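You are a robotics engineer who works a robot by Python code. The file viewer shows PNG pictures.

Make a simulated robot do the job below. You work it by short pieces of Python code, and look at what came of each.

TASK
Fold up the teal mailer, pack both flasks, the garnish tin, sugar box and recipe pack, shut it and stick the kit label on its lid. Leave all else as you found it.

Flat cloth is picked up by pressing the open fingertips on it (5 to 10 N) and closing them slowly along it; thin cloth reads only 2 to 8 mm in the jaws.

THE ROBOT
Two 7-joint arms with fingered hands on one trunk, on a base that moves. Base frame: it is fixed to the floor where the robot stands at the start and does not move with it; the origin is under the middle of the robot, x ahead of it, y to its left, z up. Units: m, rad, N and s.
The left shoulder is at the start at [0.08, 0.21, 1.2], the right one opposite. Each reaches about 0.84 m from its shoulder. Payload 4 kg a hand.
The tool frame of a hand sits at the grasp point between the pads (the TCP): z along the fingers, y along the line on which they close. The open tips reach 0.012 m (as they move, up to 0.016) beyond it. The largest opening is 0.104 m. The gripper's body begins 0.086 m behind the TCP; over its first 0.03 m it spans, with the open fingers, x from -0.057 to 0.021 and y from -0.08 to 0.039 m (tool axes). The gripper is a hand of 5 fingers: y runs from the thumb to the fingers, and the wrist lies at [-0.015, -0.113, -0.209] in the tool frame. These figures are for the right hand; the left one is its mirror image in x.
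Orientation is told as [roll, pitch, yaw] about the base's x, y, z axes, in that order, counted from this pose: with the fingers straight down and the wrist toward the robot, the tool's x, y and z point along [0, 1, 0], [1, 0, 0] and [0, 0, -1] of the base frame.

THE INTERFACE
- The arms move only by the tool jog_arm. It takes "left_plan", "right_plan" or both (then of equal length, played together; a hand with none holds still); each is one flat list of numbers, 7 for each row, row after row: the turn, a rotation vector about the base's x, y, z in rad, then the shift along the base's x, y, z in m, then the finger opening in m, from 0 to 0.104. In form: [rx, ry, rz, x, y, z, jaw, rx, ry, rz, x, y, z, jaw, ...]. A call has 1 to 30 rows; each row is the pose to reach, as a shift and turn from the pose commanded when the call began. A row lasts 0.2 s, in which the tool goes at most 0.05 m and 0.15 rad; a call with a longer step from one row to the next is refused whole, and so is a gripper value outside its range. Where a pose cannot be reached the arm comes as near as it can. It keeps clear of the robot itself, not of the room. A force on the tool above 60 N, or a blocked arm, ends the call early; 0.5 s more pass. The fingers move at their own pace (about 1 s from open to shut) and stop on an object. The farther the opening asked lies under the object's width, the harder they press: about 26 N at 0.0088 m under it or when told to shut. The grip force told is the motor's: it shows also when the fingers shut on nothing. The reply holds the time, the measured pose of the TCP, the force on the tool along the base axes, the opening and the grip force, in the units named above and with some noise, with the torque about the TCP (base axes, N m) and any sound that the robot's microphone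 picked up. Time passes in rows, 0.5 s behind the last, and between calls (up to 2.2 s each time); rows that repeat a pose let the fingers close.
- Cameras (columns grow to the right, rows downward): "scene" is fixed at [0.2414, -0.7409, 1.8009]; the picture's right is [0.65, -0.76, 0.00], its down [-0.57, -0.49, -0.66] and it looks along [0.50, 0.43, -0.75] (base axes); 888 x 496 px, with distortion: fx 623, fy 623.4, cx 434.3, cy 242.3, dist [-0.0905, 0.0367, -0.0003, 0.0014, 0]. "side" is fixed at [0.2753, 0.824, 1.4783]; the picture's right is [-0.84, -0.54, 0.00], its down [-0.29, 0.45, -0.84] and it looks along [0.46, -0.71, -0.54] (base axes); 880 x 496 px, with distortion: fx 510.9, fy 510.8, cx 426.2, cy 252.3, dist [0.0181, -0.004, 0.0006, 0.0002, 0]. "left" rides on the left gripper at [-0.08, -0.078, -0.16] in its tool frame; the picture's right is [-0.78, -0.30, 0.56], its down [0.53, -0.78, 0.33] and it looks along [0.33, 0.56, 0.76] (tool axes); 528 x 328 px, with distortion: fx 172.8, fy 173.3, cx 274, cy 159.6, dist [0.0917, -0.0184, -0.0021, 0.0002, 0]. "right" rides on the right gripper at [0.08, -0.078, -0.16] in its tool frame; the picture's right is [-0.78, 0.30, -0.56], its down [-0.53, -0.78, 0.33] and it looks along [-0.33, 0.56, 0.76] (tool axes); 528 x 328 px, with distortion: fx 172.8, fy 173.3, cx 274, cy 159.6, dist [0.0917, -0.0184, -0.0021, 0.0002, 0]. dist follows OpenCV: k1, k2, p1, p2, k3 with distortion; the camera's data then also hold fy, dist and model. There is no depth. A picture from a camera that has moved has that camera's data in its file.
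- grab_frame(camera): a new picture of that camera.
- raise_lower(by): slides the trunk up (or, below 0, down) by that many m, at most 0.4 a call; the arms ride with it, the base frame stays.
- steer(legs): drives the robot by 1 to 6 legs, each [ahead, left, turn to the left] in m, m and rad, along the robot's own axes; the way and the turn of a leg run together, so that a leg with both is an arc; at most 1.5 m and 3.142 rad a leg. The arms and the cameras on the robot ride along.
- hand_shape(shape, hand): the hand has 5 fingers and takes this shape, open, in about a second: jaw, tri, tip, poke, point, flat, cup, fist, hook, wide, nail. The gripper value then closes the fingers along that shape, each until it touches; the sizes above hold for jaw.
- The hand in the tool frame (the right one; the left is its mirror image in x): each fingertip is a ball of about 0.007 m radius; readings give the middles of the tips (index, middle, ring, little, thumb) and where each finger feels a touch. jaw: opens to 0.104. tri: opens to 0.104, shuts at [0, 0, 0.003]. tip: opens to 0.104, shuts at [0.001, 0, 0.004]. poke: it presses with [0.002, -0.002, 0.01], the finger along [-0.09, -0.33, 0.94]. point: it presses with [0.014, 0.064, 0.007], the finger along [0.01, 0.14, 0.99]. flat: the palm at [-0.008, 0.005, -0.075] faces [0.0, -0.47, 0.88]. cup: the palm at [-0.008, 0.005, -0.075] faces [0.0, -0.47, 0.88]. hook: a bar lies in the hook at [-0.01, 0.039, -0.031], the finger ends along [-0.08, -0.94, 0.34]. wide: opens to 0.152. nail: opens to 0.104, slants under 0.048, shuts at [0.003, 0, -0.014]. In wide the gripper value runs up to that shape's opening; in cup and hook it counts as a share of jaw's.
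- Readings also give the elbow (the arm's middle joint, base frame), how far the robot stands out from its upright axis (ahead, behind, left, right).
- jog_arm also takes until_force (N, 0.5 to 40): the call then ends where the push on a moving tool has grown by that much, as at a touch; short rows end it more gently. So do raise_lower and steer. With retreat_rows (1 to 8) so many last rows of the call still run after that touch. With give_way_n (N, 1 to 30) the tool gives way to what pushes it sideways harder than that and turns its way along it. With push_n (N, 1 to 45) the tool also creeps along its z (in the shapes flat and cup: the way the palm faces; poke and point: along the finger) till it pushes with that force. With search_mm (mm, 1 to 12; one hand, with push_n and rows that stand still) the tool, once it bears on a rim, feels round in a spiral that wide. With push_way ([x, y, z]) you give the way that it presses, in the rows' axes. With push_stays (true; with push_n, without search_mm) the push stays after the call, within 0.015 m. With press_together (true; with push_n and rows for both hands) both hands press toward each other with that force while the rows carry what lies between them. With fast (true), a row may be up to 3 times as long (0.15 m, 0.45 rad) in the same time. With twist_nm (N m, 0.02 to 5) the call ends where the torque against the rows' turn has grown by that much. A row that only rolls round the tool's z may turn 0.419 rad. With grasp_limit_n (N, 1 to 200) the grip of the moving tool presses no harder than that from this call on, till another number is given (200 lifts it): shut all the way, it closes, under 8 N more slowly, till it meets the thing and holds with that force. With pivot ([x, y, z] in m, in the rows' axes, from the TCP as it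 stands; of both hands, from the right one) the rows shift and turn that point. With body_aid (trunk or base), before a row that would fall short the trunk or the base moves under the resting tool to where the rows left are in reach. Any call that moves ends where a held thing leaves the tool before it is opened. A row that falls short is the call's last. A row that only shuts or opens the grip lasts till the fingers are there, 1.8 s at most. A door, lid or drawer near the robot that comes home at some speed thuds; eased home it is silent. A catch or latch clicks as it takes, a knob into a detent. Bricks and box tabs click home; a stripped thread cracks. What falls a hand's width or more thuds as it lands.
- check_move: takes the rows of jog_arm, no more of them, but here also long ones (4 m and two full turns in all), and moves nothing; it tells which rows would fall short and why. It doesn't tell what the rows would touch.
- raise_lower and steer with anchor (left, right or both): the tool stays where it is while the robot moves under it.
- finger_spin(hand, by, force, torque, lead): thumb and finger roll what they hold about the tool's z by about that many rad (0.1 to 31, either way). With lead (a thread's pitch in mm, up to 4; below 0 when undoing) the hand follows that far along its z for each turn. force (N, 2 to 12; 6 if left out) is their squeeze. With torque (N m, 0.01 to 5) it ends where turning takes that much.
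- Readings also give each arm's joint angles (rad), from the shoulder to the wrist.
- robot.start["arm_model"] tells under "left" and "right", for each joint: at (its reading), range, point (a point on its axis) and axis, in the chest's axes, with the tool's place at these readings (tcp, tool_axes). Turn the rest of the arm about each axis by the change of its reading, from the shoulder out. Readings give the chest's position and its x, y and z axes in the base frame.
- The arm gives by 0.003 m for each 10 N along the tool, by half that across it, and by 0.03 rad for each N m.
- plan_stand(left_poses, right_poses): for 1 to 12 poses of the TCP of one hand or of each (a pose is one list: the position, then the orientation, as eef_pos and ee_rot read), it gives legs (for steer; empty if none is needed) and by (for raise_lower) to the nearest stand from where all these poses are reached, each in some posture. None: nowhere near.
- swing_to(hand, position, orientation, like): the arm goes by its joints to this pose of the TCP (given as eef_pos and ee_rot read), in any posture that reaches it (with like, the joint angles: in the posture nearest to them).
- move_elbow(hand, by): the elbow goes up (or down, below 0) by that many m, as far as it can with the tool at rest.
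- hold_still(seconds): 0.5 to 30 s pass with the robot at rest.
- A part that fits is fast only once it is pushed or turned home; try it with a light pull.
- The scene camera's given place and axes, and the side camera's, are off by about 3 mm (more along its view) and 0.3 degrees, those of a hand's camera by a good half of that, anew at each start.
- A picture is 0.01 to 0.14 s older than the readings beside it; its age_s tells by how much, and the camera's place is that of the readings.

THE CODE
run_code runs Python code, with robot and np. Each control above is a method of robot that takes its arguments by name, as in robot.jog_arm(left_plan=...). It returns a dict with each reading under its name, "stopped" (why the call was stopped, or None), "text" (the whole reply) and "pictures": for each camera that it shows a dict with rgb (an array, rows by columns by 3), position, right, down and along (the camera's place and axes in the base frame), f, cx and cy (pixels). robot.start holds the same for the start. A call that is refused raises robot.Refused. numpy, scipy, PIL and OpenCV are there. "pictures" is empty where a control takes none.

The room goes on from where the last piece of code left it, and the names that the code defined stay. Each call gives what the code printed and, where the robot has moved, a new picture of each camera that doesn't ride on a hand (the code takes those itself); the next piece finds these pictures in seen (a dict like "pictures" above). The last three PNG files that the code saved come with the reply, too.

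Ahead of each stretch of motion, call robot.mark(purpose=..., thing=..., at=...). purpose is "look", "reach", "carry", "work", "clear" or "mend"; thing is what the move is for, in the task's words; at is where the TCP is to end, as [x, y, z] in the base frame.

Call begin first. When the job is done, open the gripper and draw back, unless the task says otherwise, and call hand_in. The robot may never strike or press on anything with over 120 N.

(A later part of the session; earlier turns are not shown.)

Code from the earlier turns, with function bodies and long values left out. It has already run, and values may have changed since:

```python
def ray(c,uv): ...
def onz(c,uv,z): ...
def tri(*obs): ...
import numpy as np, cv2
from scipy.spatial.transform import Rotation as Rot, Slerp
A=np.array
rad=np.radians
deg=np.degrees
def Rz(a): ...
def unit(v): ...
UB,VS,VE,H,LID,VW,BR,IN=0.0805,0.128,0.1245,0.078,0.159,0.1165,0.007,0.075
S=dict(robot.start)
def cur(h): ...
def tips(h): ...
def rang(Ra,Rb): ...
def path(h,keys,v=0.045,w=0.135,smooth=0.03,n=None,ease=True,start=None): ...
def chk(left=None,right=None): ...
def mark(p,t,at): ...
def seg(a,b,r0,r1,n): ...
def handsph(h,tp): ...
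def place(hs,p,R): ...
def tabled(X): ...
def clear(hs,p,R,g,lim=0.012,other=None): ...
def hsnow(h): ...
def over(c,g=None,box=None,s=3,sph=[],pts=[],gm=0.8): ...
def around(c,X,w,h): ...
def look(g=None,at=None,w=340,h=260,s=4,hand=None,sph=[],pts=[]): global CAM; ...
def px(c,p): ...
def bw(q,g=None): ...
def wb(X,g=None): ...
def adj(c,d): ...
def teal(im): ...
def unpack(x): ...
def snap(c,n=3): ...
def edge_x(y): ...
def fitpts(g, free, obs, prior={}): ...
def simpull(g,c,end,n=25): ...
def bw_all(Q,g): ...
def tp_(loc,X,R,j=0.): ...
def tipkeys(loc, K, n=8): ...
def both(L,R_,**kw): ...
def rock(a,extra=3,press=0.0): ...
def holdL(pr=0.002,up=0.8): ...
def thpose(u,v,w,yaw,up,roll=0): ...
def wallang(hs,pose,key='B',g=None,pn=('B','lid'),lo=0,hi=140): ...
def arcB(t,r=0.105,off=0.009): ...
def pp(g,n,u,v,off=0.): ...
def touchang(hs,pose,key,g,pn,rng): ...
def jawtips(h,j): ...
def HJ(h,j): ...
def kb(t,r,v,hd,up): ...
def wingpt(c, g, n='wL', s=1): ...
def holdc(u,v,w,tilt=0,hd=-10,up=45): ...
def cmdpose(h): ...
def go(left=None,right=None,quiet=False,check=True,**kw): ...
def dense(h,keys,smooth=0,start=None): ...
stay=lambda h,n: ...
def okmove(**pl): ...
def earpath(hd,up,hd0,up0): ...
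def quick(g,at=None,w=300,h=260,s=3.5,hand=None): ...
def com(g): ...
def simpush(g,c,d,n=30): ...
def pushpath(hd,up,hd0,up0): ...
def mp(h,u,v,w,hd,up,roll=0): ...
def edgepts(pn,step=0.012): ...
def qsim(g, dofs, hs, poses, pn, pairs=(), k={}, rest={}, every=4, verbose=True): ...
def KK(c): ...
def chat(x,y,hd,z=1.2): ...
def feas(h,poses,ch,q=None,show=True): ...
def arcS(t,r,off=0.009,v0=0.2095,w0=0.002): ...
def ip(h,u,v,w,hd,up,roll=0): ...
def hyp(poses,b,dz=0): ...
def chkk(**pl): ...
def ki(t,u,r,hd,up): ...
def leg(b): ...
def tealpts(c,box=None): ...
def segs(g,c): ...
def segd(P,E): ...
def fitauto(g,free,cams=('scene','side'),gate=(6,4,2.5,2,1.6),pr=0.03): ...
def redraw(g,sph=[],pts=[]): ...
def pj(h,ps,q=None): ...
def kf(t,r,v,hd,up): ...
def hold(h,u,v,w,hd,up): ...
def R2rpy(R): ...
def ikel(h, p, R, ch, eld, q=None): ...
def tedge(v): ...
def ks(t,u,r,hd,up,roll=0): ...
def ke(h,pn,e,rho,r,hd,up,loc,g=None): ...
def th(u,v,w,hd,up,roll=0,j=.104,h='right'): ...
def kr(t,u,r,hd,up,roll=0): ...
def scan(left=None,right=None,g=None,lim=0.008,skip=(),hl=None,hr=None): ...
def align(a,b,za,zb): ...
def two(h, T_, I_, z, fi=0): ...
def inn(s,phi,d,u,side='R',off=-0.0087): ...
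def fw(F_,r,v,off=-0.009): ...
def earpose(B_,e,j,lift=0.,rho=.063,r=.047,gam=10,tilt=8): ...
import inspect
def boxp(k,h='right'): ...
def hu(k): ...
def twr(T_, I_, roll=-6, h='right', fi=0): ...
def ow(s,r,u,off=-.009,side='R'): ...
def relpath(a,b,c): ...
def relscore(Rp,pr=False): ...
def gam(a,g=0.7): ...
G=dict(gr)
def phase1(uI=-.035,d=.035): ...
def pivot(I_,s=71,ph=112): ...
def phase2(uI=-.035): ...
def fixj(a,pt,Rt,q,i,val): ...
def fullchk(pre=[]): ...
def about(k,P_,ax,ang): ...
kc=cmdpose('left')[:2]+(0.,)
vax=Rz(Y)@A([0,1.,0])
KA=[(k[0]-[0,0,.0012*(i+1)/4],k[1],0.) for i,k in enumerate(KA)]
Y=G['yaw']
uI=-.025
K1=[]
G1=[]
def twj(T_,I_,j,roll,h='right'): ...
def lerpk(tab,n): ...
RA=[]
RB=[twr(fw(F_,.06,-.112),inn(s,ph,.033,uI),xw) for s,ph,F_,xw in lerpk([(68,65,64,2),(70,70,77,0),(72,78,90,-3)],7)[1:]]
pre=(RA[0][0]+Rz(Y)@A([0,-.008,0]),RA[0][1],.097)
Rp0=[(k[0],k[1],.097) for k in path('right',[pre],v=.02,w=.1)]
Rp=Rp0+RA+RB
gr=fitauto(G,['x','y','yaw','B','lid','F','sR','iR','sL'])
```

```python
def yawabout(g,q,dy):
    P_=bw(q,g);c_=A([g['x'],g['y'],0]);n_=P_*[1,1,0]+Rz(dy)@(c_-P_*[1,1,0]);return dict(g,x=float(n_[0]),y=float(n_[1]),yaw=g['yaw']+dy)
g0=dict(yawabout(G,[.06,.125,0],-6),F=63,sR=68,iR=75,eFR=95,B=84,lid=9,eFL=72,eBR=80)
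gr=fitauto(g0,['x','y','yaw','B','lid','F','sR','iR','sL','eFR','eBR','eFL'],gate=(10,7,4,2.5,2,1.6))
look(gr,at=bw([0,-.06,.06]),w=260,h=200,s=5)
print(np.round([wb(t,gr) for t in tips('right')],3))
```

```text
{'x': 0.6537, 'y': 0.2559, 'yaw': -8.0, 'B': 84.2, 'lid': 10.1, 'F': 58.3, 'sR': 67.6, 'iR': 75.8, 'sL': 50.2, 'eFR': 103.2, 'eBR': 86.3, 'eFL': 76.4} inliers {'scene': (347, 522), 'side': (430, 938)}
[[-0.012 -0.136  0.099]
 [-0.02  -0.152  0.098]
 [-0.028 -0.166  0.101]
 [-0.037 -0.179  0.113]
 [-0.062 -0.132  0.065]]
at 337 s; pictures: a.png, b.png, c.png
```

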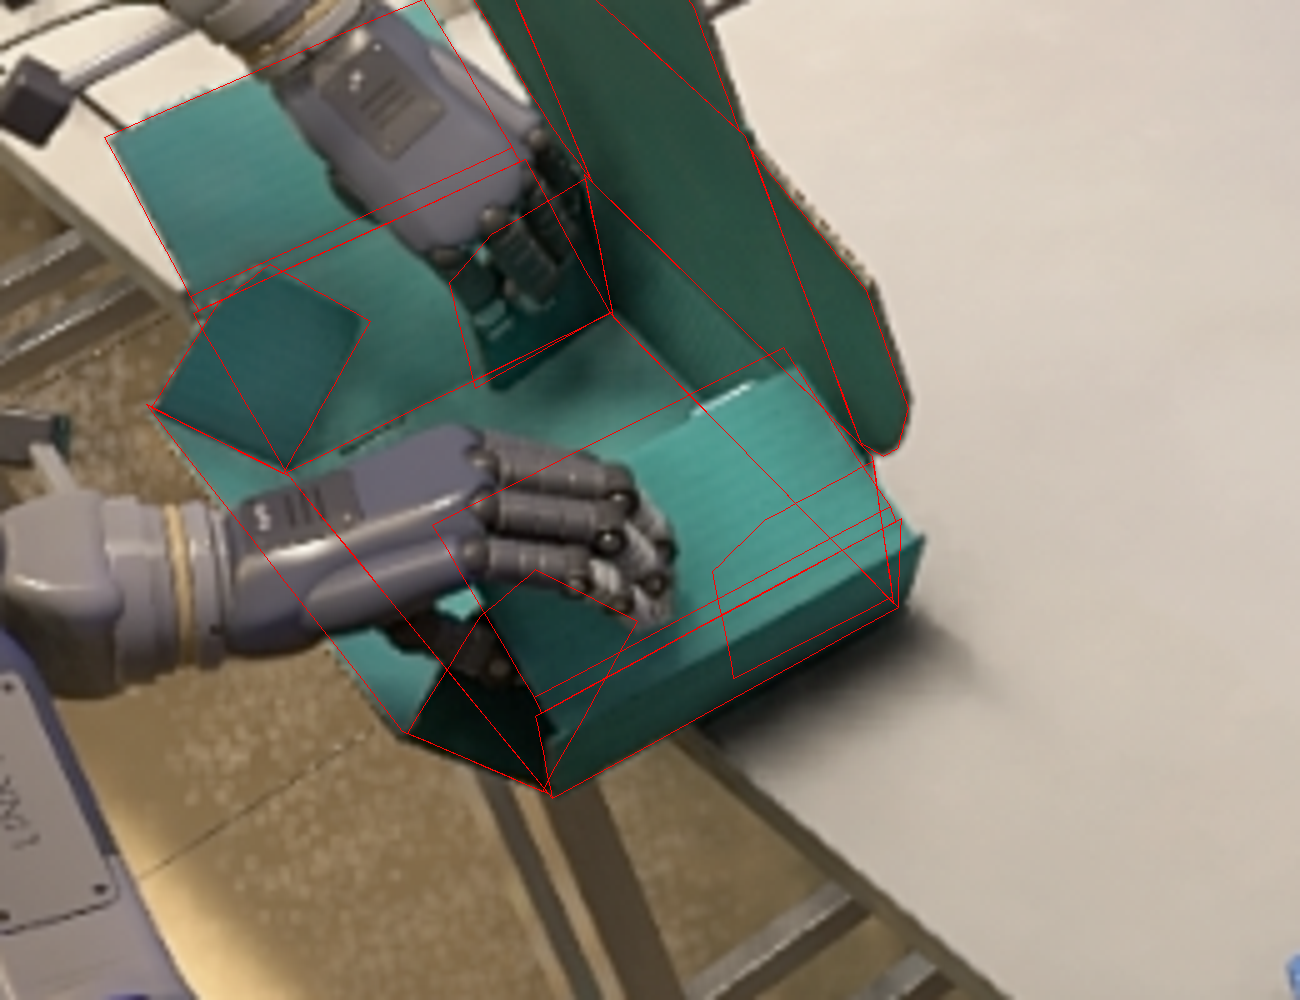

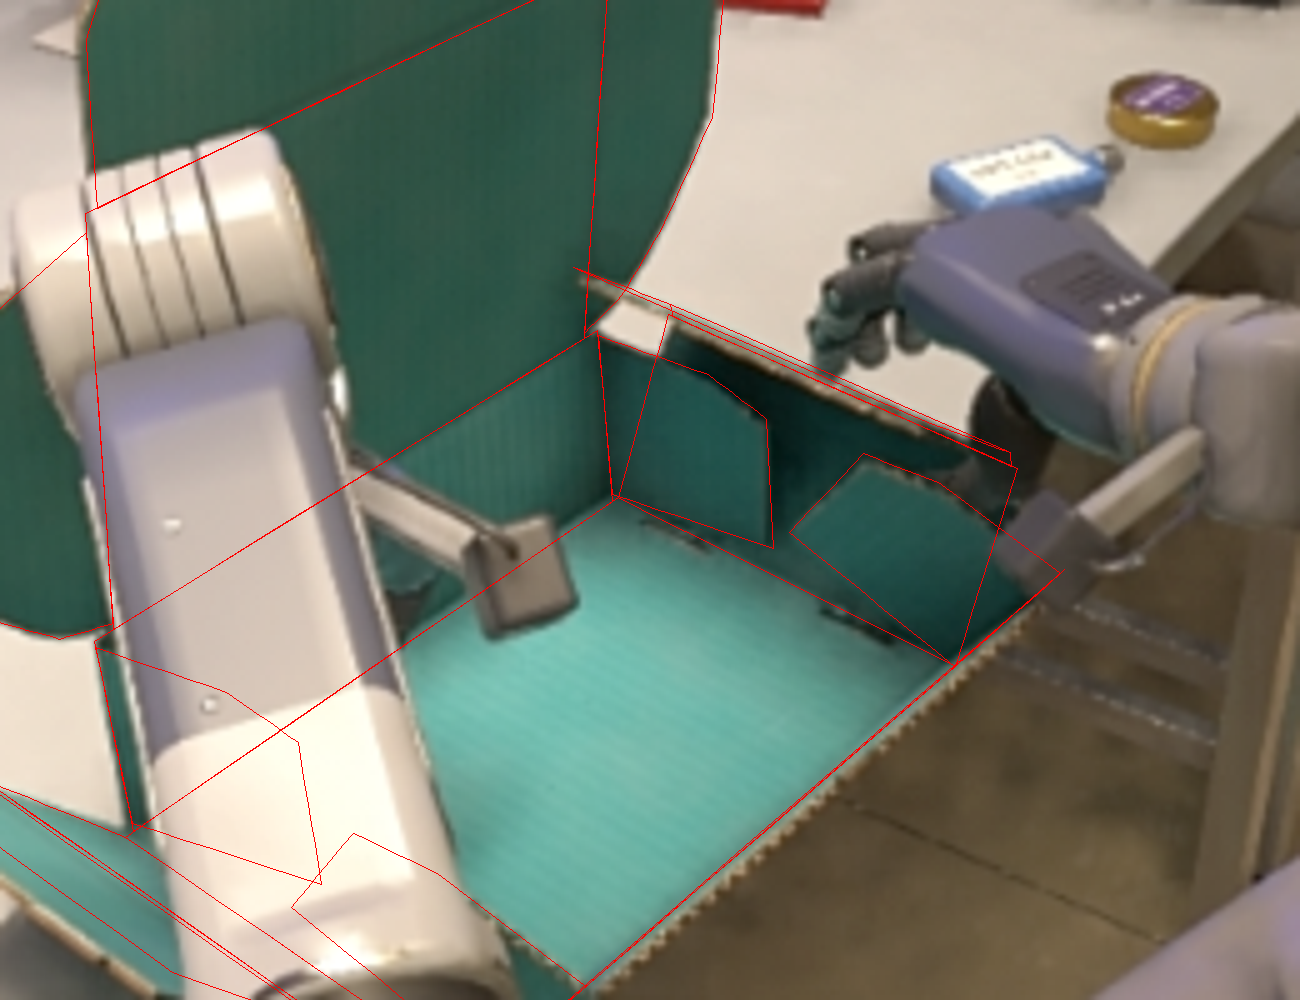

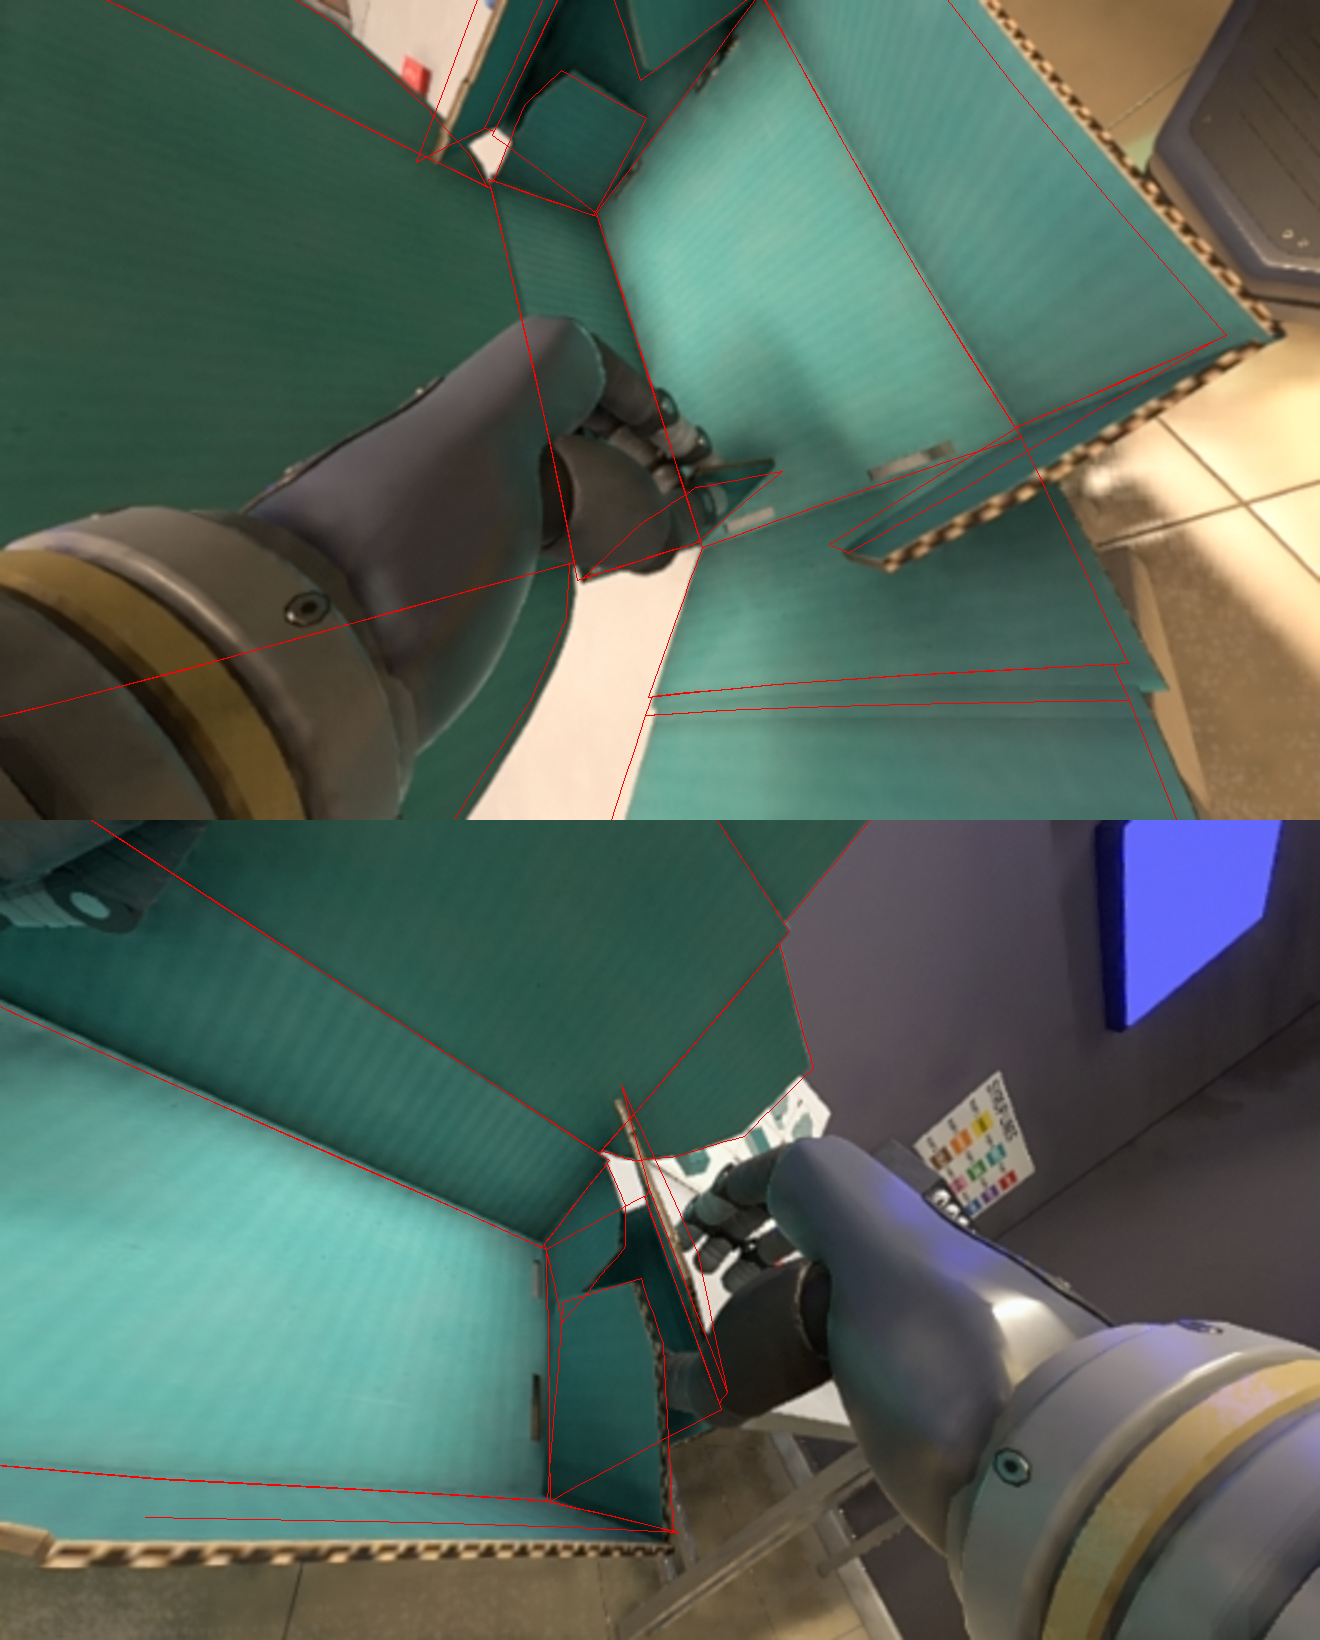

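```python
G.update({k:gr[k] for k in('x','y','yaw','B','lid','F','sL','eFR','eBR','eFL')});G.update(sR=61,iR=80);Y=G['yaw']
kc=cmdpose('left')[:2]+(0.,);vax=Rz(Y)@A([0,1.,0])
KA=[about(kc,bw([UB,0,0]),vax,-t) for t in (1.5,4,6.5,8)];KA=[(k[0]-[0,0,.002*(i+1)/4],k[1],0.) for i,k in enumerate(KA)]
mark('mend','teal mailer, back wall',KA[-1][0])
r=go(left=KA,quiet=True);print(S['left_contact_force'])
r=go(left=stay('left',5),check=False,push_n=14,push_way=[0,0,-1],push_stays=True)
G.update(B=91.5,lid=3,eBR=90)
look(G,at=bw([0,-.02,.06]),w=300,h=230,s=4)
gr=fitauto(G,['x','y','yaw','B','lid','F','sR','iR','sL','eBL'],gate=(8,6,4,2.5,2,1.6));redraw(gr)
print(np.round([wb(t,gr) for t in tips('right')],3))
```

```text
[2.7, 1.2, 7.3]
t 339.2 stopped: None
  left [0.6856, 0.3562, 0.9286] [0.409, 0.144, -1.494] F [4.0, 1.4, 13.6] T [-0.04, 0.01, 0.03] op 0.0001 g 26.1
  right [0.5929, 0.1279, 0.966] [-0.065, -0.614, -0.365] F [0.4, -0.7, 0.8] T [0.01, -0.03, -0.03] op 0.0433 g 0.3
  > left_mean force: [2.91, 1.23, 12.64]
  > left_still pressing with: 14
  > left_touch: [[-0.0063, 0.0, 0.0055], [0.0096, -0.0029, 0.0043], [0.0269, -0.0059, -0.0004], -, [0.0011, -0.004, 0.0016]]
  > right_mean force: [0.39, -0.85, 1.03]
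  > right_touch: [[0.0098, 0.0267, 0.0073], -, -, -, [0.0079, -0.0429, -0.0289]]
  > left joints allow a turn about the tool's z of: [4.887, -0.873]
{'x': 0.654, 'y': 0.2558, 'yaw': -8.1, 'B': 90.2, 'lid': 4.2, 'F': 56.8, 'sR': 61.7, 'iR': 71.2, 'sL': 48.2, 'eBL': 114.4} inliers {'scene': (406, 619), 'side': (504, 931)}
[[-0.015 -0.138  0.099]
 [-0.021 -0.152  0.098]
 [-0.032 -0.165  0.1  ]
 [-0.039 -0.178  0.113]
 [-0.063 -0.13   0.065]]
at 339 s; pictures: scene, side, c.png, a.png, b.png
```

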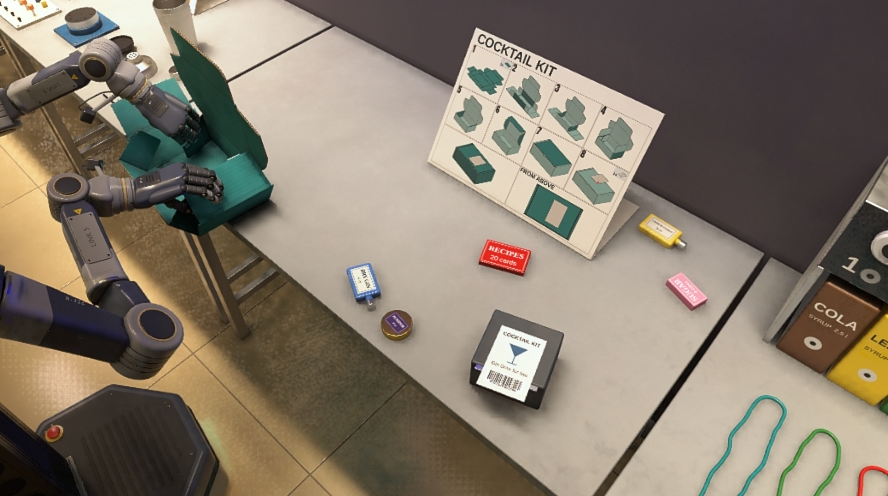

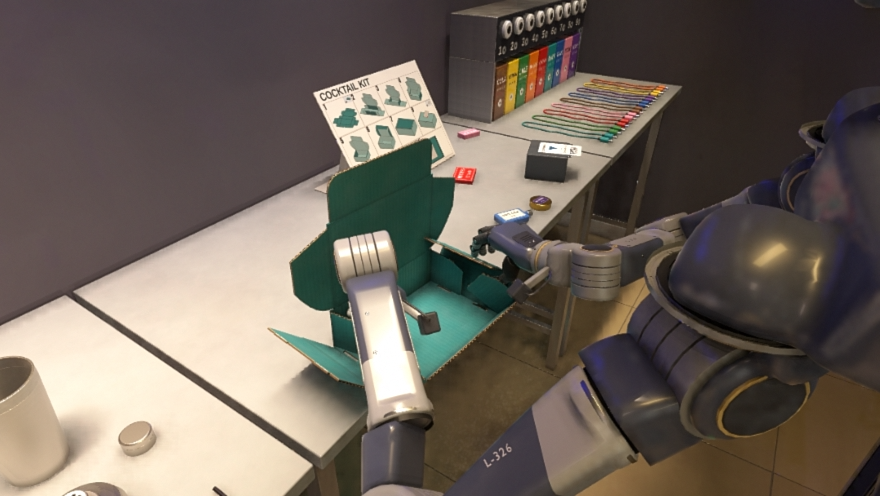

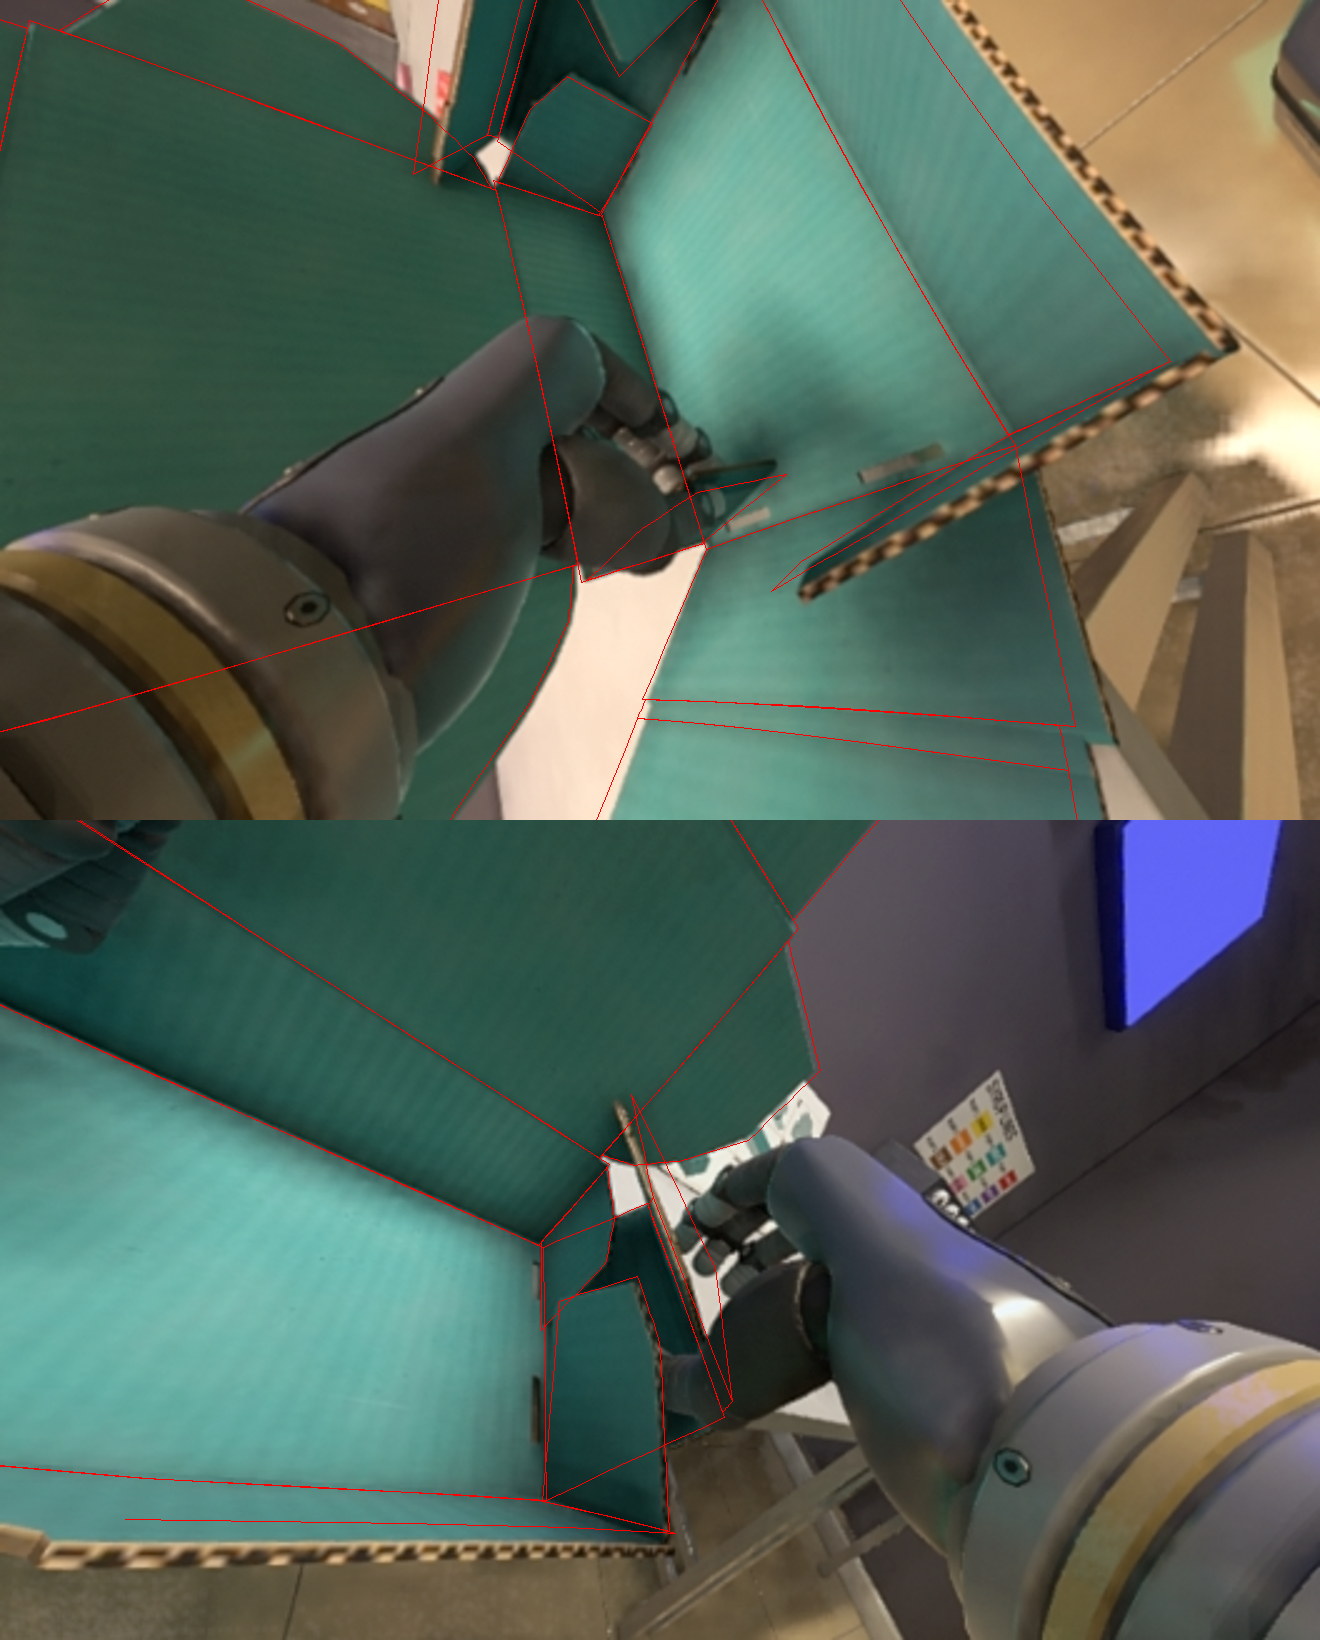

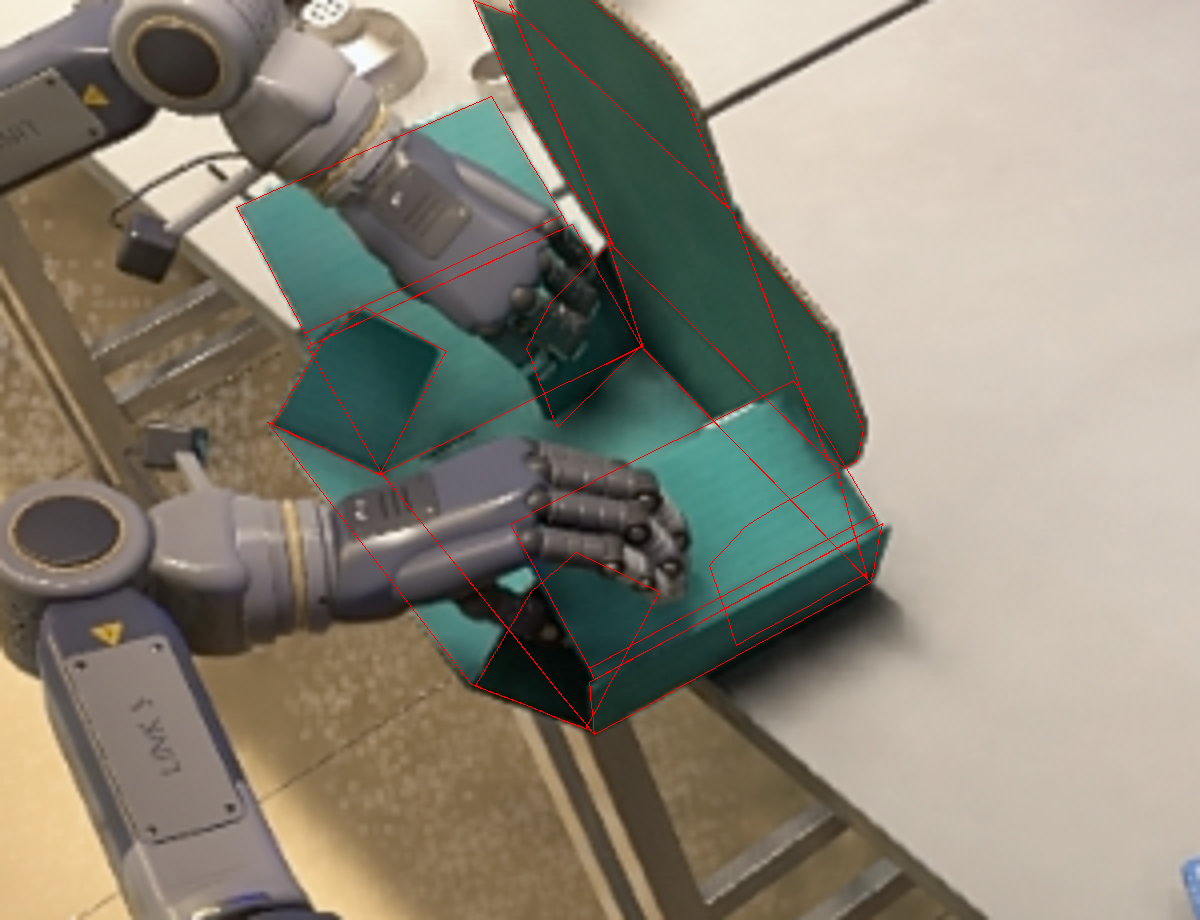

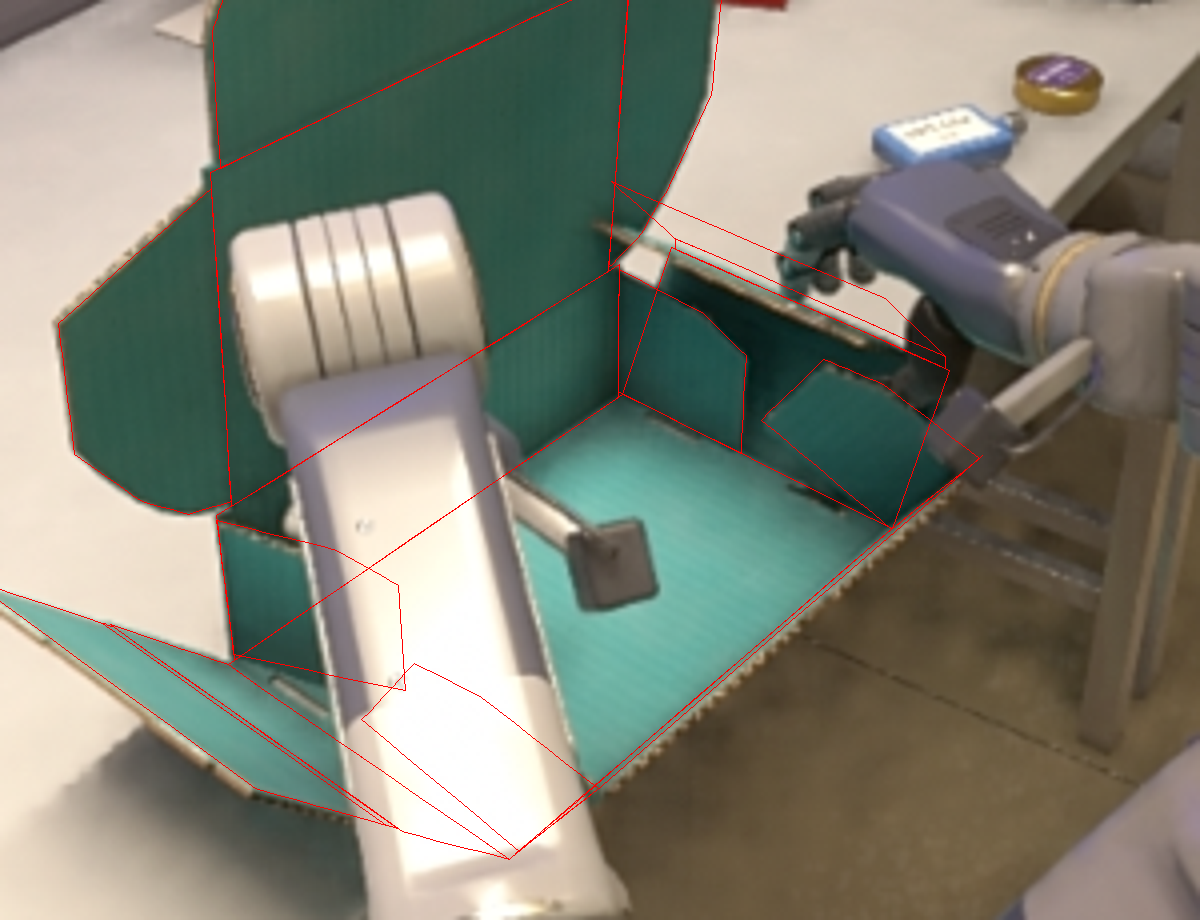

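```python
G.update({k:gr[k] for k in('x','y','yaw','B','lid','sL','eBL')});G.update(sR=60,iR=84,F=55,eFR=100);Y=G['yaw']
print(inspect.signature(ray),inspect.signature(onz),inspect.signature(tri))
def onpl(cam,pix,n,P_):
    d=np.ravel(ray(cam,pix));o=A(cam['position']);return o+d*((A(P_)-o)@n)/(d@n)
vax=Rz(Y)@A([0,1.,0])
for c,pix,v in (('right',(672/2.5,730/2.5),-.1245),('left',(1236/2.5,347/2.5),.1245)):
    X_=wb(onpl(CAM[c],pix,vax,bw([0,v,0])));print(c,np.round(X_,4),'r',round(np.hypot(X_[0]+UB,X_[2]),4),'F',round(deg(np.arctan2(X_[2],-X_[0]-UB)),1))
def twi(T_,vw,j,roll,h='right'):
    # thumb tip fixed, index at given (v,w); its u follows from the opening
    t=jawtips(h,j);D=np.linalg.norm(t[0]-t[4]);T_=A(T_,float);du=np.sqrt(D*D-(vw[0]-T_[1])**2-(vw[1]-T_[2])**2)
    k=twr(T_,[T_[0]+du,vw[0],vw[1]],roll,h);return (k[0],k[1],j)
vw=(-.137,.0995)
RA=[twi([-.078,-.134,.064],vw,.06,-3),twi([-.096,-.138,.063],vw,.075,-3),twi([-.116,-.141,.062],vw,.085,-3),twi([-.134,-.139,.061],vw,.085,-3),twi([-.141,-.128,.060],vw,.085,-3),twi([-.141,-.114,.058],vw,.085,-3),twi([-.135,-.103,.054],vw,.085,-3)]
RB=[twi(fw(F_,.062,-.102),vw,.085,-3) for F_ in (55,61,67,73,79,85,90,91)]
for k in RA:print(boxp(k)[0],boxp(k)[4],hu(k),clear(HJ('right',k[2]),k[0],k[1],dict(G,eFR=90),.007))
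for k,F_ in zip(RB,(55,61,67,73,79,85,90,91)):print(boxp(k)[0],boxp(k)[4],hu(k),clear(HJ('right',k[2]),k[0],k[1],dict(G,F=F_,eFR=88),.007,other=place(hsnow('left'),*cur('left'))))
print(okmove(right=RA+RB),[round(rang(x[1],y[1]),3) for x,y in zip([cmdpose('right')]+RA+RB,RA+RB)])
```

```text
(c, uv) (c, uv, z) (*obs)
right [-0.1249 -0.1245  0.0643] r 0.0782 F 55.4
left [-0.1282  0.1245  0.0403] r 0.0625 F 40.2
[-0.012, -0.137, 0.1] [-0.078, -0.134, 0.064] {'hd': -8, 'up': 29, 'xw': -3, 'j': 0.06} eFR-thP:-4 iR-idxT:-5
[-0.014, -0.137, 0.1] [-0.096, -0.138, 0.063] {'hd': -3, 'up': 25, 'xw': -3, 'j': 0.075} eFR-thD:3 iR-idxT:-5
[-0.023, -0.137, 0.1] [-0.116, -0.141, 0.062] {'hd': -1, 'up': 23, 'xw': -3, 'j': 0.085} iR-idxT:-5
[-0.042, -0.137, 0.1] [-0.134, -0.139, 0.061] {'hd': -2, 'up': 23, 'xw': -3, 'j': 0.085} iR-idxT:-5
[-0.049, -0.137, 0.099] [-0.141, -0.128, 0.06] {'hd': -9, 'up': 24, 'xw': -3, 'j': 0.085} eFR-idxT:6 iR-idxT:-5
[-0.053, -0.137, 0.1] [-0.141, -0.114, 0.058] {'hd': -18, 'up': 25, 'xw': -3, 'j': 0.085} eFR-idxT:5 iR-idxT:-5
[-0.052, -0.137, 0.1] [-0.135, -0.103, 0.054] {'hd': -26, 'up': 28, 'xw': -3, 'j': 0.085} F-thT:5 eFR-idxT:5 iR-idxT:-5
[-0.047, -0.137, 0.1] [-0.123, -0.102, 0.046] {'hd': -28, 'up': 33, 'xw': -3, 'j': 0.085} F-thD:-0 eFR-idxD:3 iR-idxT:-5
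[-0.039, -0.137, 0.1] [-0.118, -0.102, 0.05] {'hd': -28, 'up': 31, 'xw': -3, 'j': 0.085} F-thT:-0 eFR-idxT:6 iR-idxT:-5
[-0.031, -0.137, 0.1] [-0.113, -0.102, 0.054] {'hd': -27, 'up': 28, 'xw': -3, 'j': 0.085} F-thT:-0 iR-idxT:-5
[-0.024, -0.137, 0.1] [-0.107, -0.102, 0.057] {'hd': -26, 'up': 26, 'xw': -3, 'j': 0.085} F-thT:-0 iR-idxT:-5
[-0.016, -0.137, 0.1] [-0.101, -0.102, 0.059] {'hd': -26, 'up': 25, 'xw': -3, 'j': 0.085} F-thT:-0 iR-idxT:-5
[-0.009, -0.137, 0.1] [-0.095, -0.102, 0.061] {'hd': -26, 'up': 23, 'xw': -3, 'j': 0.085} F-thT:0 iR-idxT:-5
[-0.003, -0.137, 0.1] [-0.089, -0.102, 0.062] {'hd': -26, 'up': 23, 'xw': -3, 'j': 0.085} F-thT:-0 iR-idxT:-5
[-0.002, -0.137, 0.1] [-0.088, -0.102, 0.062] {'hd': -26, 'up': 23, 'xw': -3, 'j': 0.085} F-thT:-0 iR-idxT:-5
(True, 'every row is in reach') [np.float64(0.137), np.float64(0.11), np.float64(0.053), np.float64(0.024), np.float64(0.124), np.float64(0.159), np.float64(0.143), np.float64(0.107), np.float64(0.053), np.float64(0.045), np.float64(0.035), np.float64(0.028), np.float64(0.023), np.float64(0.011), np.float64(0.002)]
at 339 s; pictures: scene, side
```

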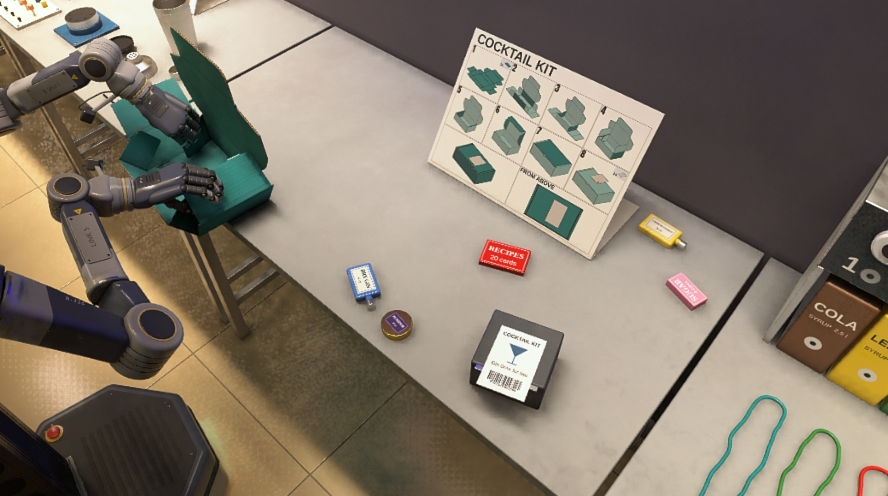

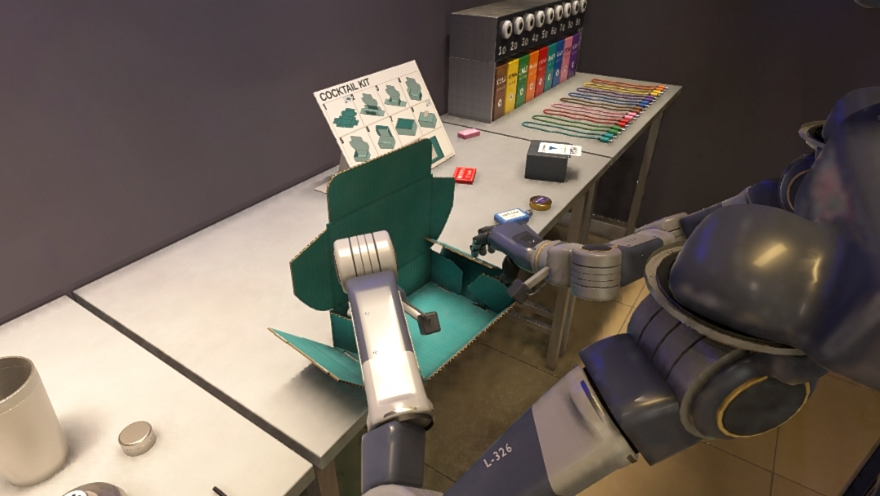

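```python
vw=(-.137,.101)
RA=[twi([-.072,-.134,.065],vw,.055,-3),twi([-.090,-.137,.064],vw,.072,-3),twi([-.110,-.140,.063],vw,.085,-3),twi([-.128,-.140,.062],vw,.085,-3),twi([-.139,-.132,.061],vw,.085,-3),twi([-.142,-.122,.059],vw,.085,-3),twi([-.141,-.112,.057],vw,.085,-3),twi([-.135,-.105,.053],vw,.085,-3)]
RA=[(k[0],k[1],.085) for k in RA]
RB=[twi(fw(F_,.062,-.104),(-.137+.003*i/7,.101),.085,-3) for i,F_ in enumerate((55,61,67,73,79,85,90,91))]
print([round(float(rang(x[1],y[1])),3) for x,y in zip([cmdpose('right')]+RA+RB,RA+RB)])
mark('mend','teal mailer, front wall',RB[-1][0])
r=go(right=RA+RB+[RB[-1]]*2)
G.update(F=88,eFR=88)
look(G,at=bw([0,-.06,.06]),w=260,h=200,s=5)
gr=fitauto(G,['x','y','yaw','B','lid','F','sL'],gate=(8,6,4,2.5,2,1.6));redraw(gr)
print(np.round([wb(t,gr) for t in tips('right')],3))
```

```text
[0.094, 0.13, 0.068, 0.014, 0.088, 0.113, 0.118, 0.105, 0.094, 0.056, 0.045, 0.039, 0.029, 0.022, 0.013, 0.012]
t 343.3 stopped: None
  left [0.6877, 0.3554, 0.9279] [0.41, 0.146, -1.495] F [2.9, 1.8, 14.1] T [-0.08, 0.07, 0.07] op 0.0001 g 26.5
  right [0.5909, 0.1406, 0.9644] [-0.05, -0.413, -0.533] F [-1.2, -1.0, 1.8] T [0.03, -0.04, -0.06] op 0.0832 g 1.2
  > left_mean force: [2.49, 1.5, 13.41]
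  > left_still pressing with: 14
  > left_touch: [[-0.0069, 0.0001, 0.0041], [0.0098, -0.0031, 0.0043], [0.0265, -0.0061, -0.0023], -, [0.0016, -0.0047, 0.0018]]
  > right_mean force: [-1.19, -1.36, 0.2]
  > right_touch: [[0.0077, 0.0459, 0.008], -, -, -, [0.0022, -0.0418, 0.0054]]
  > right joints allow a turn about the tool's z of: [2.618, -4.712]
{'x': 0.6566, 'y': 0.2537, 'yaw': -6.4, 'B': 89.8, 'lid': 4.6, 'F': 87.3, 'sL': 47.9} inliers {'scene': (403, 600), 'side': (516, 945)}
[[-0.007 -0.134  0.099]
 [-0.016 -0.148  0.098]
 [-0.027 -0.161  0.101]
 [-0.039 -0.172  0.116]
 [-0.092 -0.104  0.062]]
at 344 s; pictures: scene, side, c.png, a.png, b.png
```

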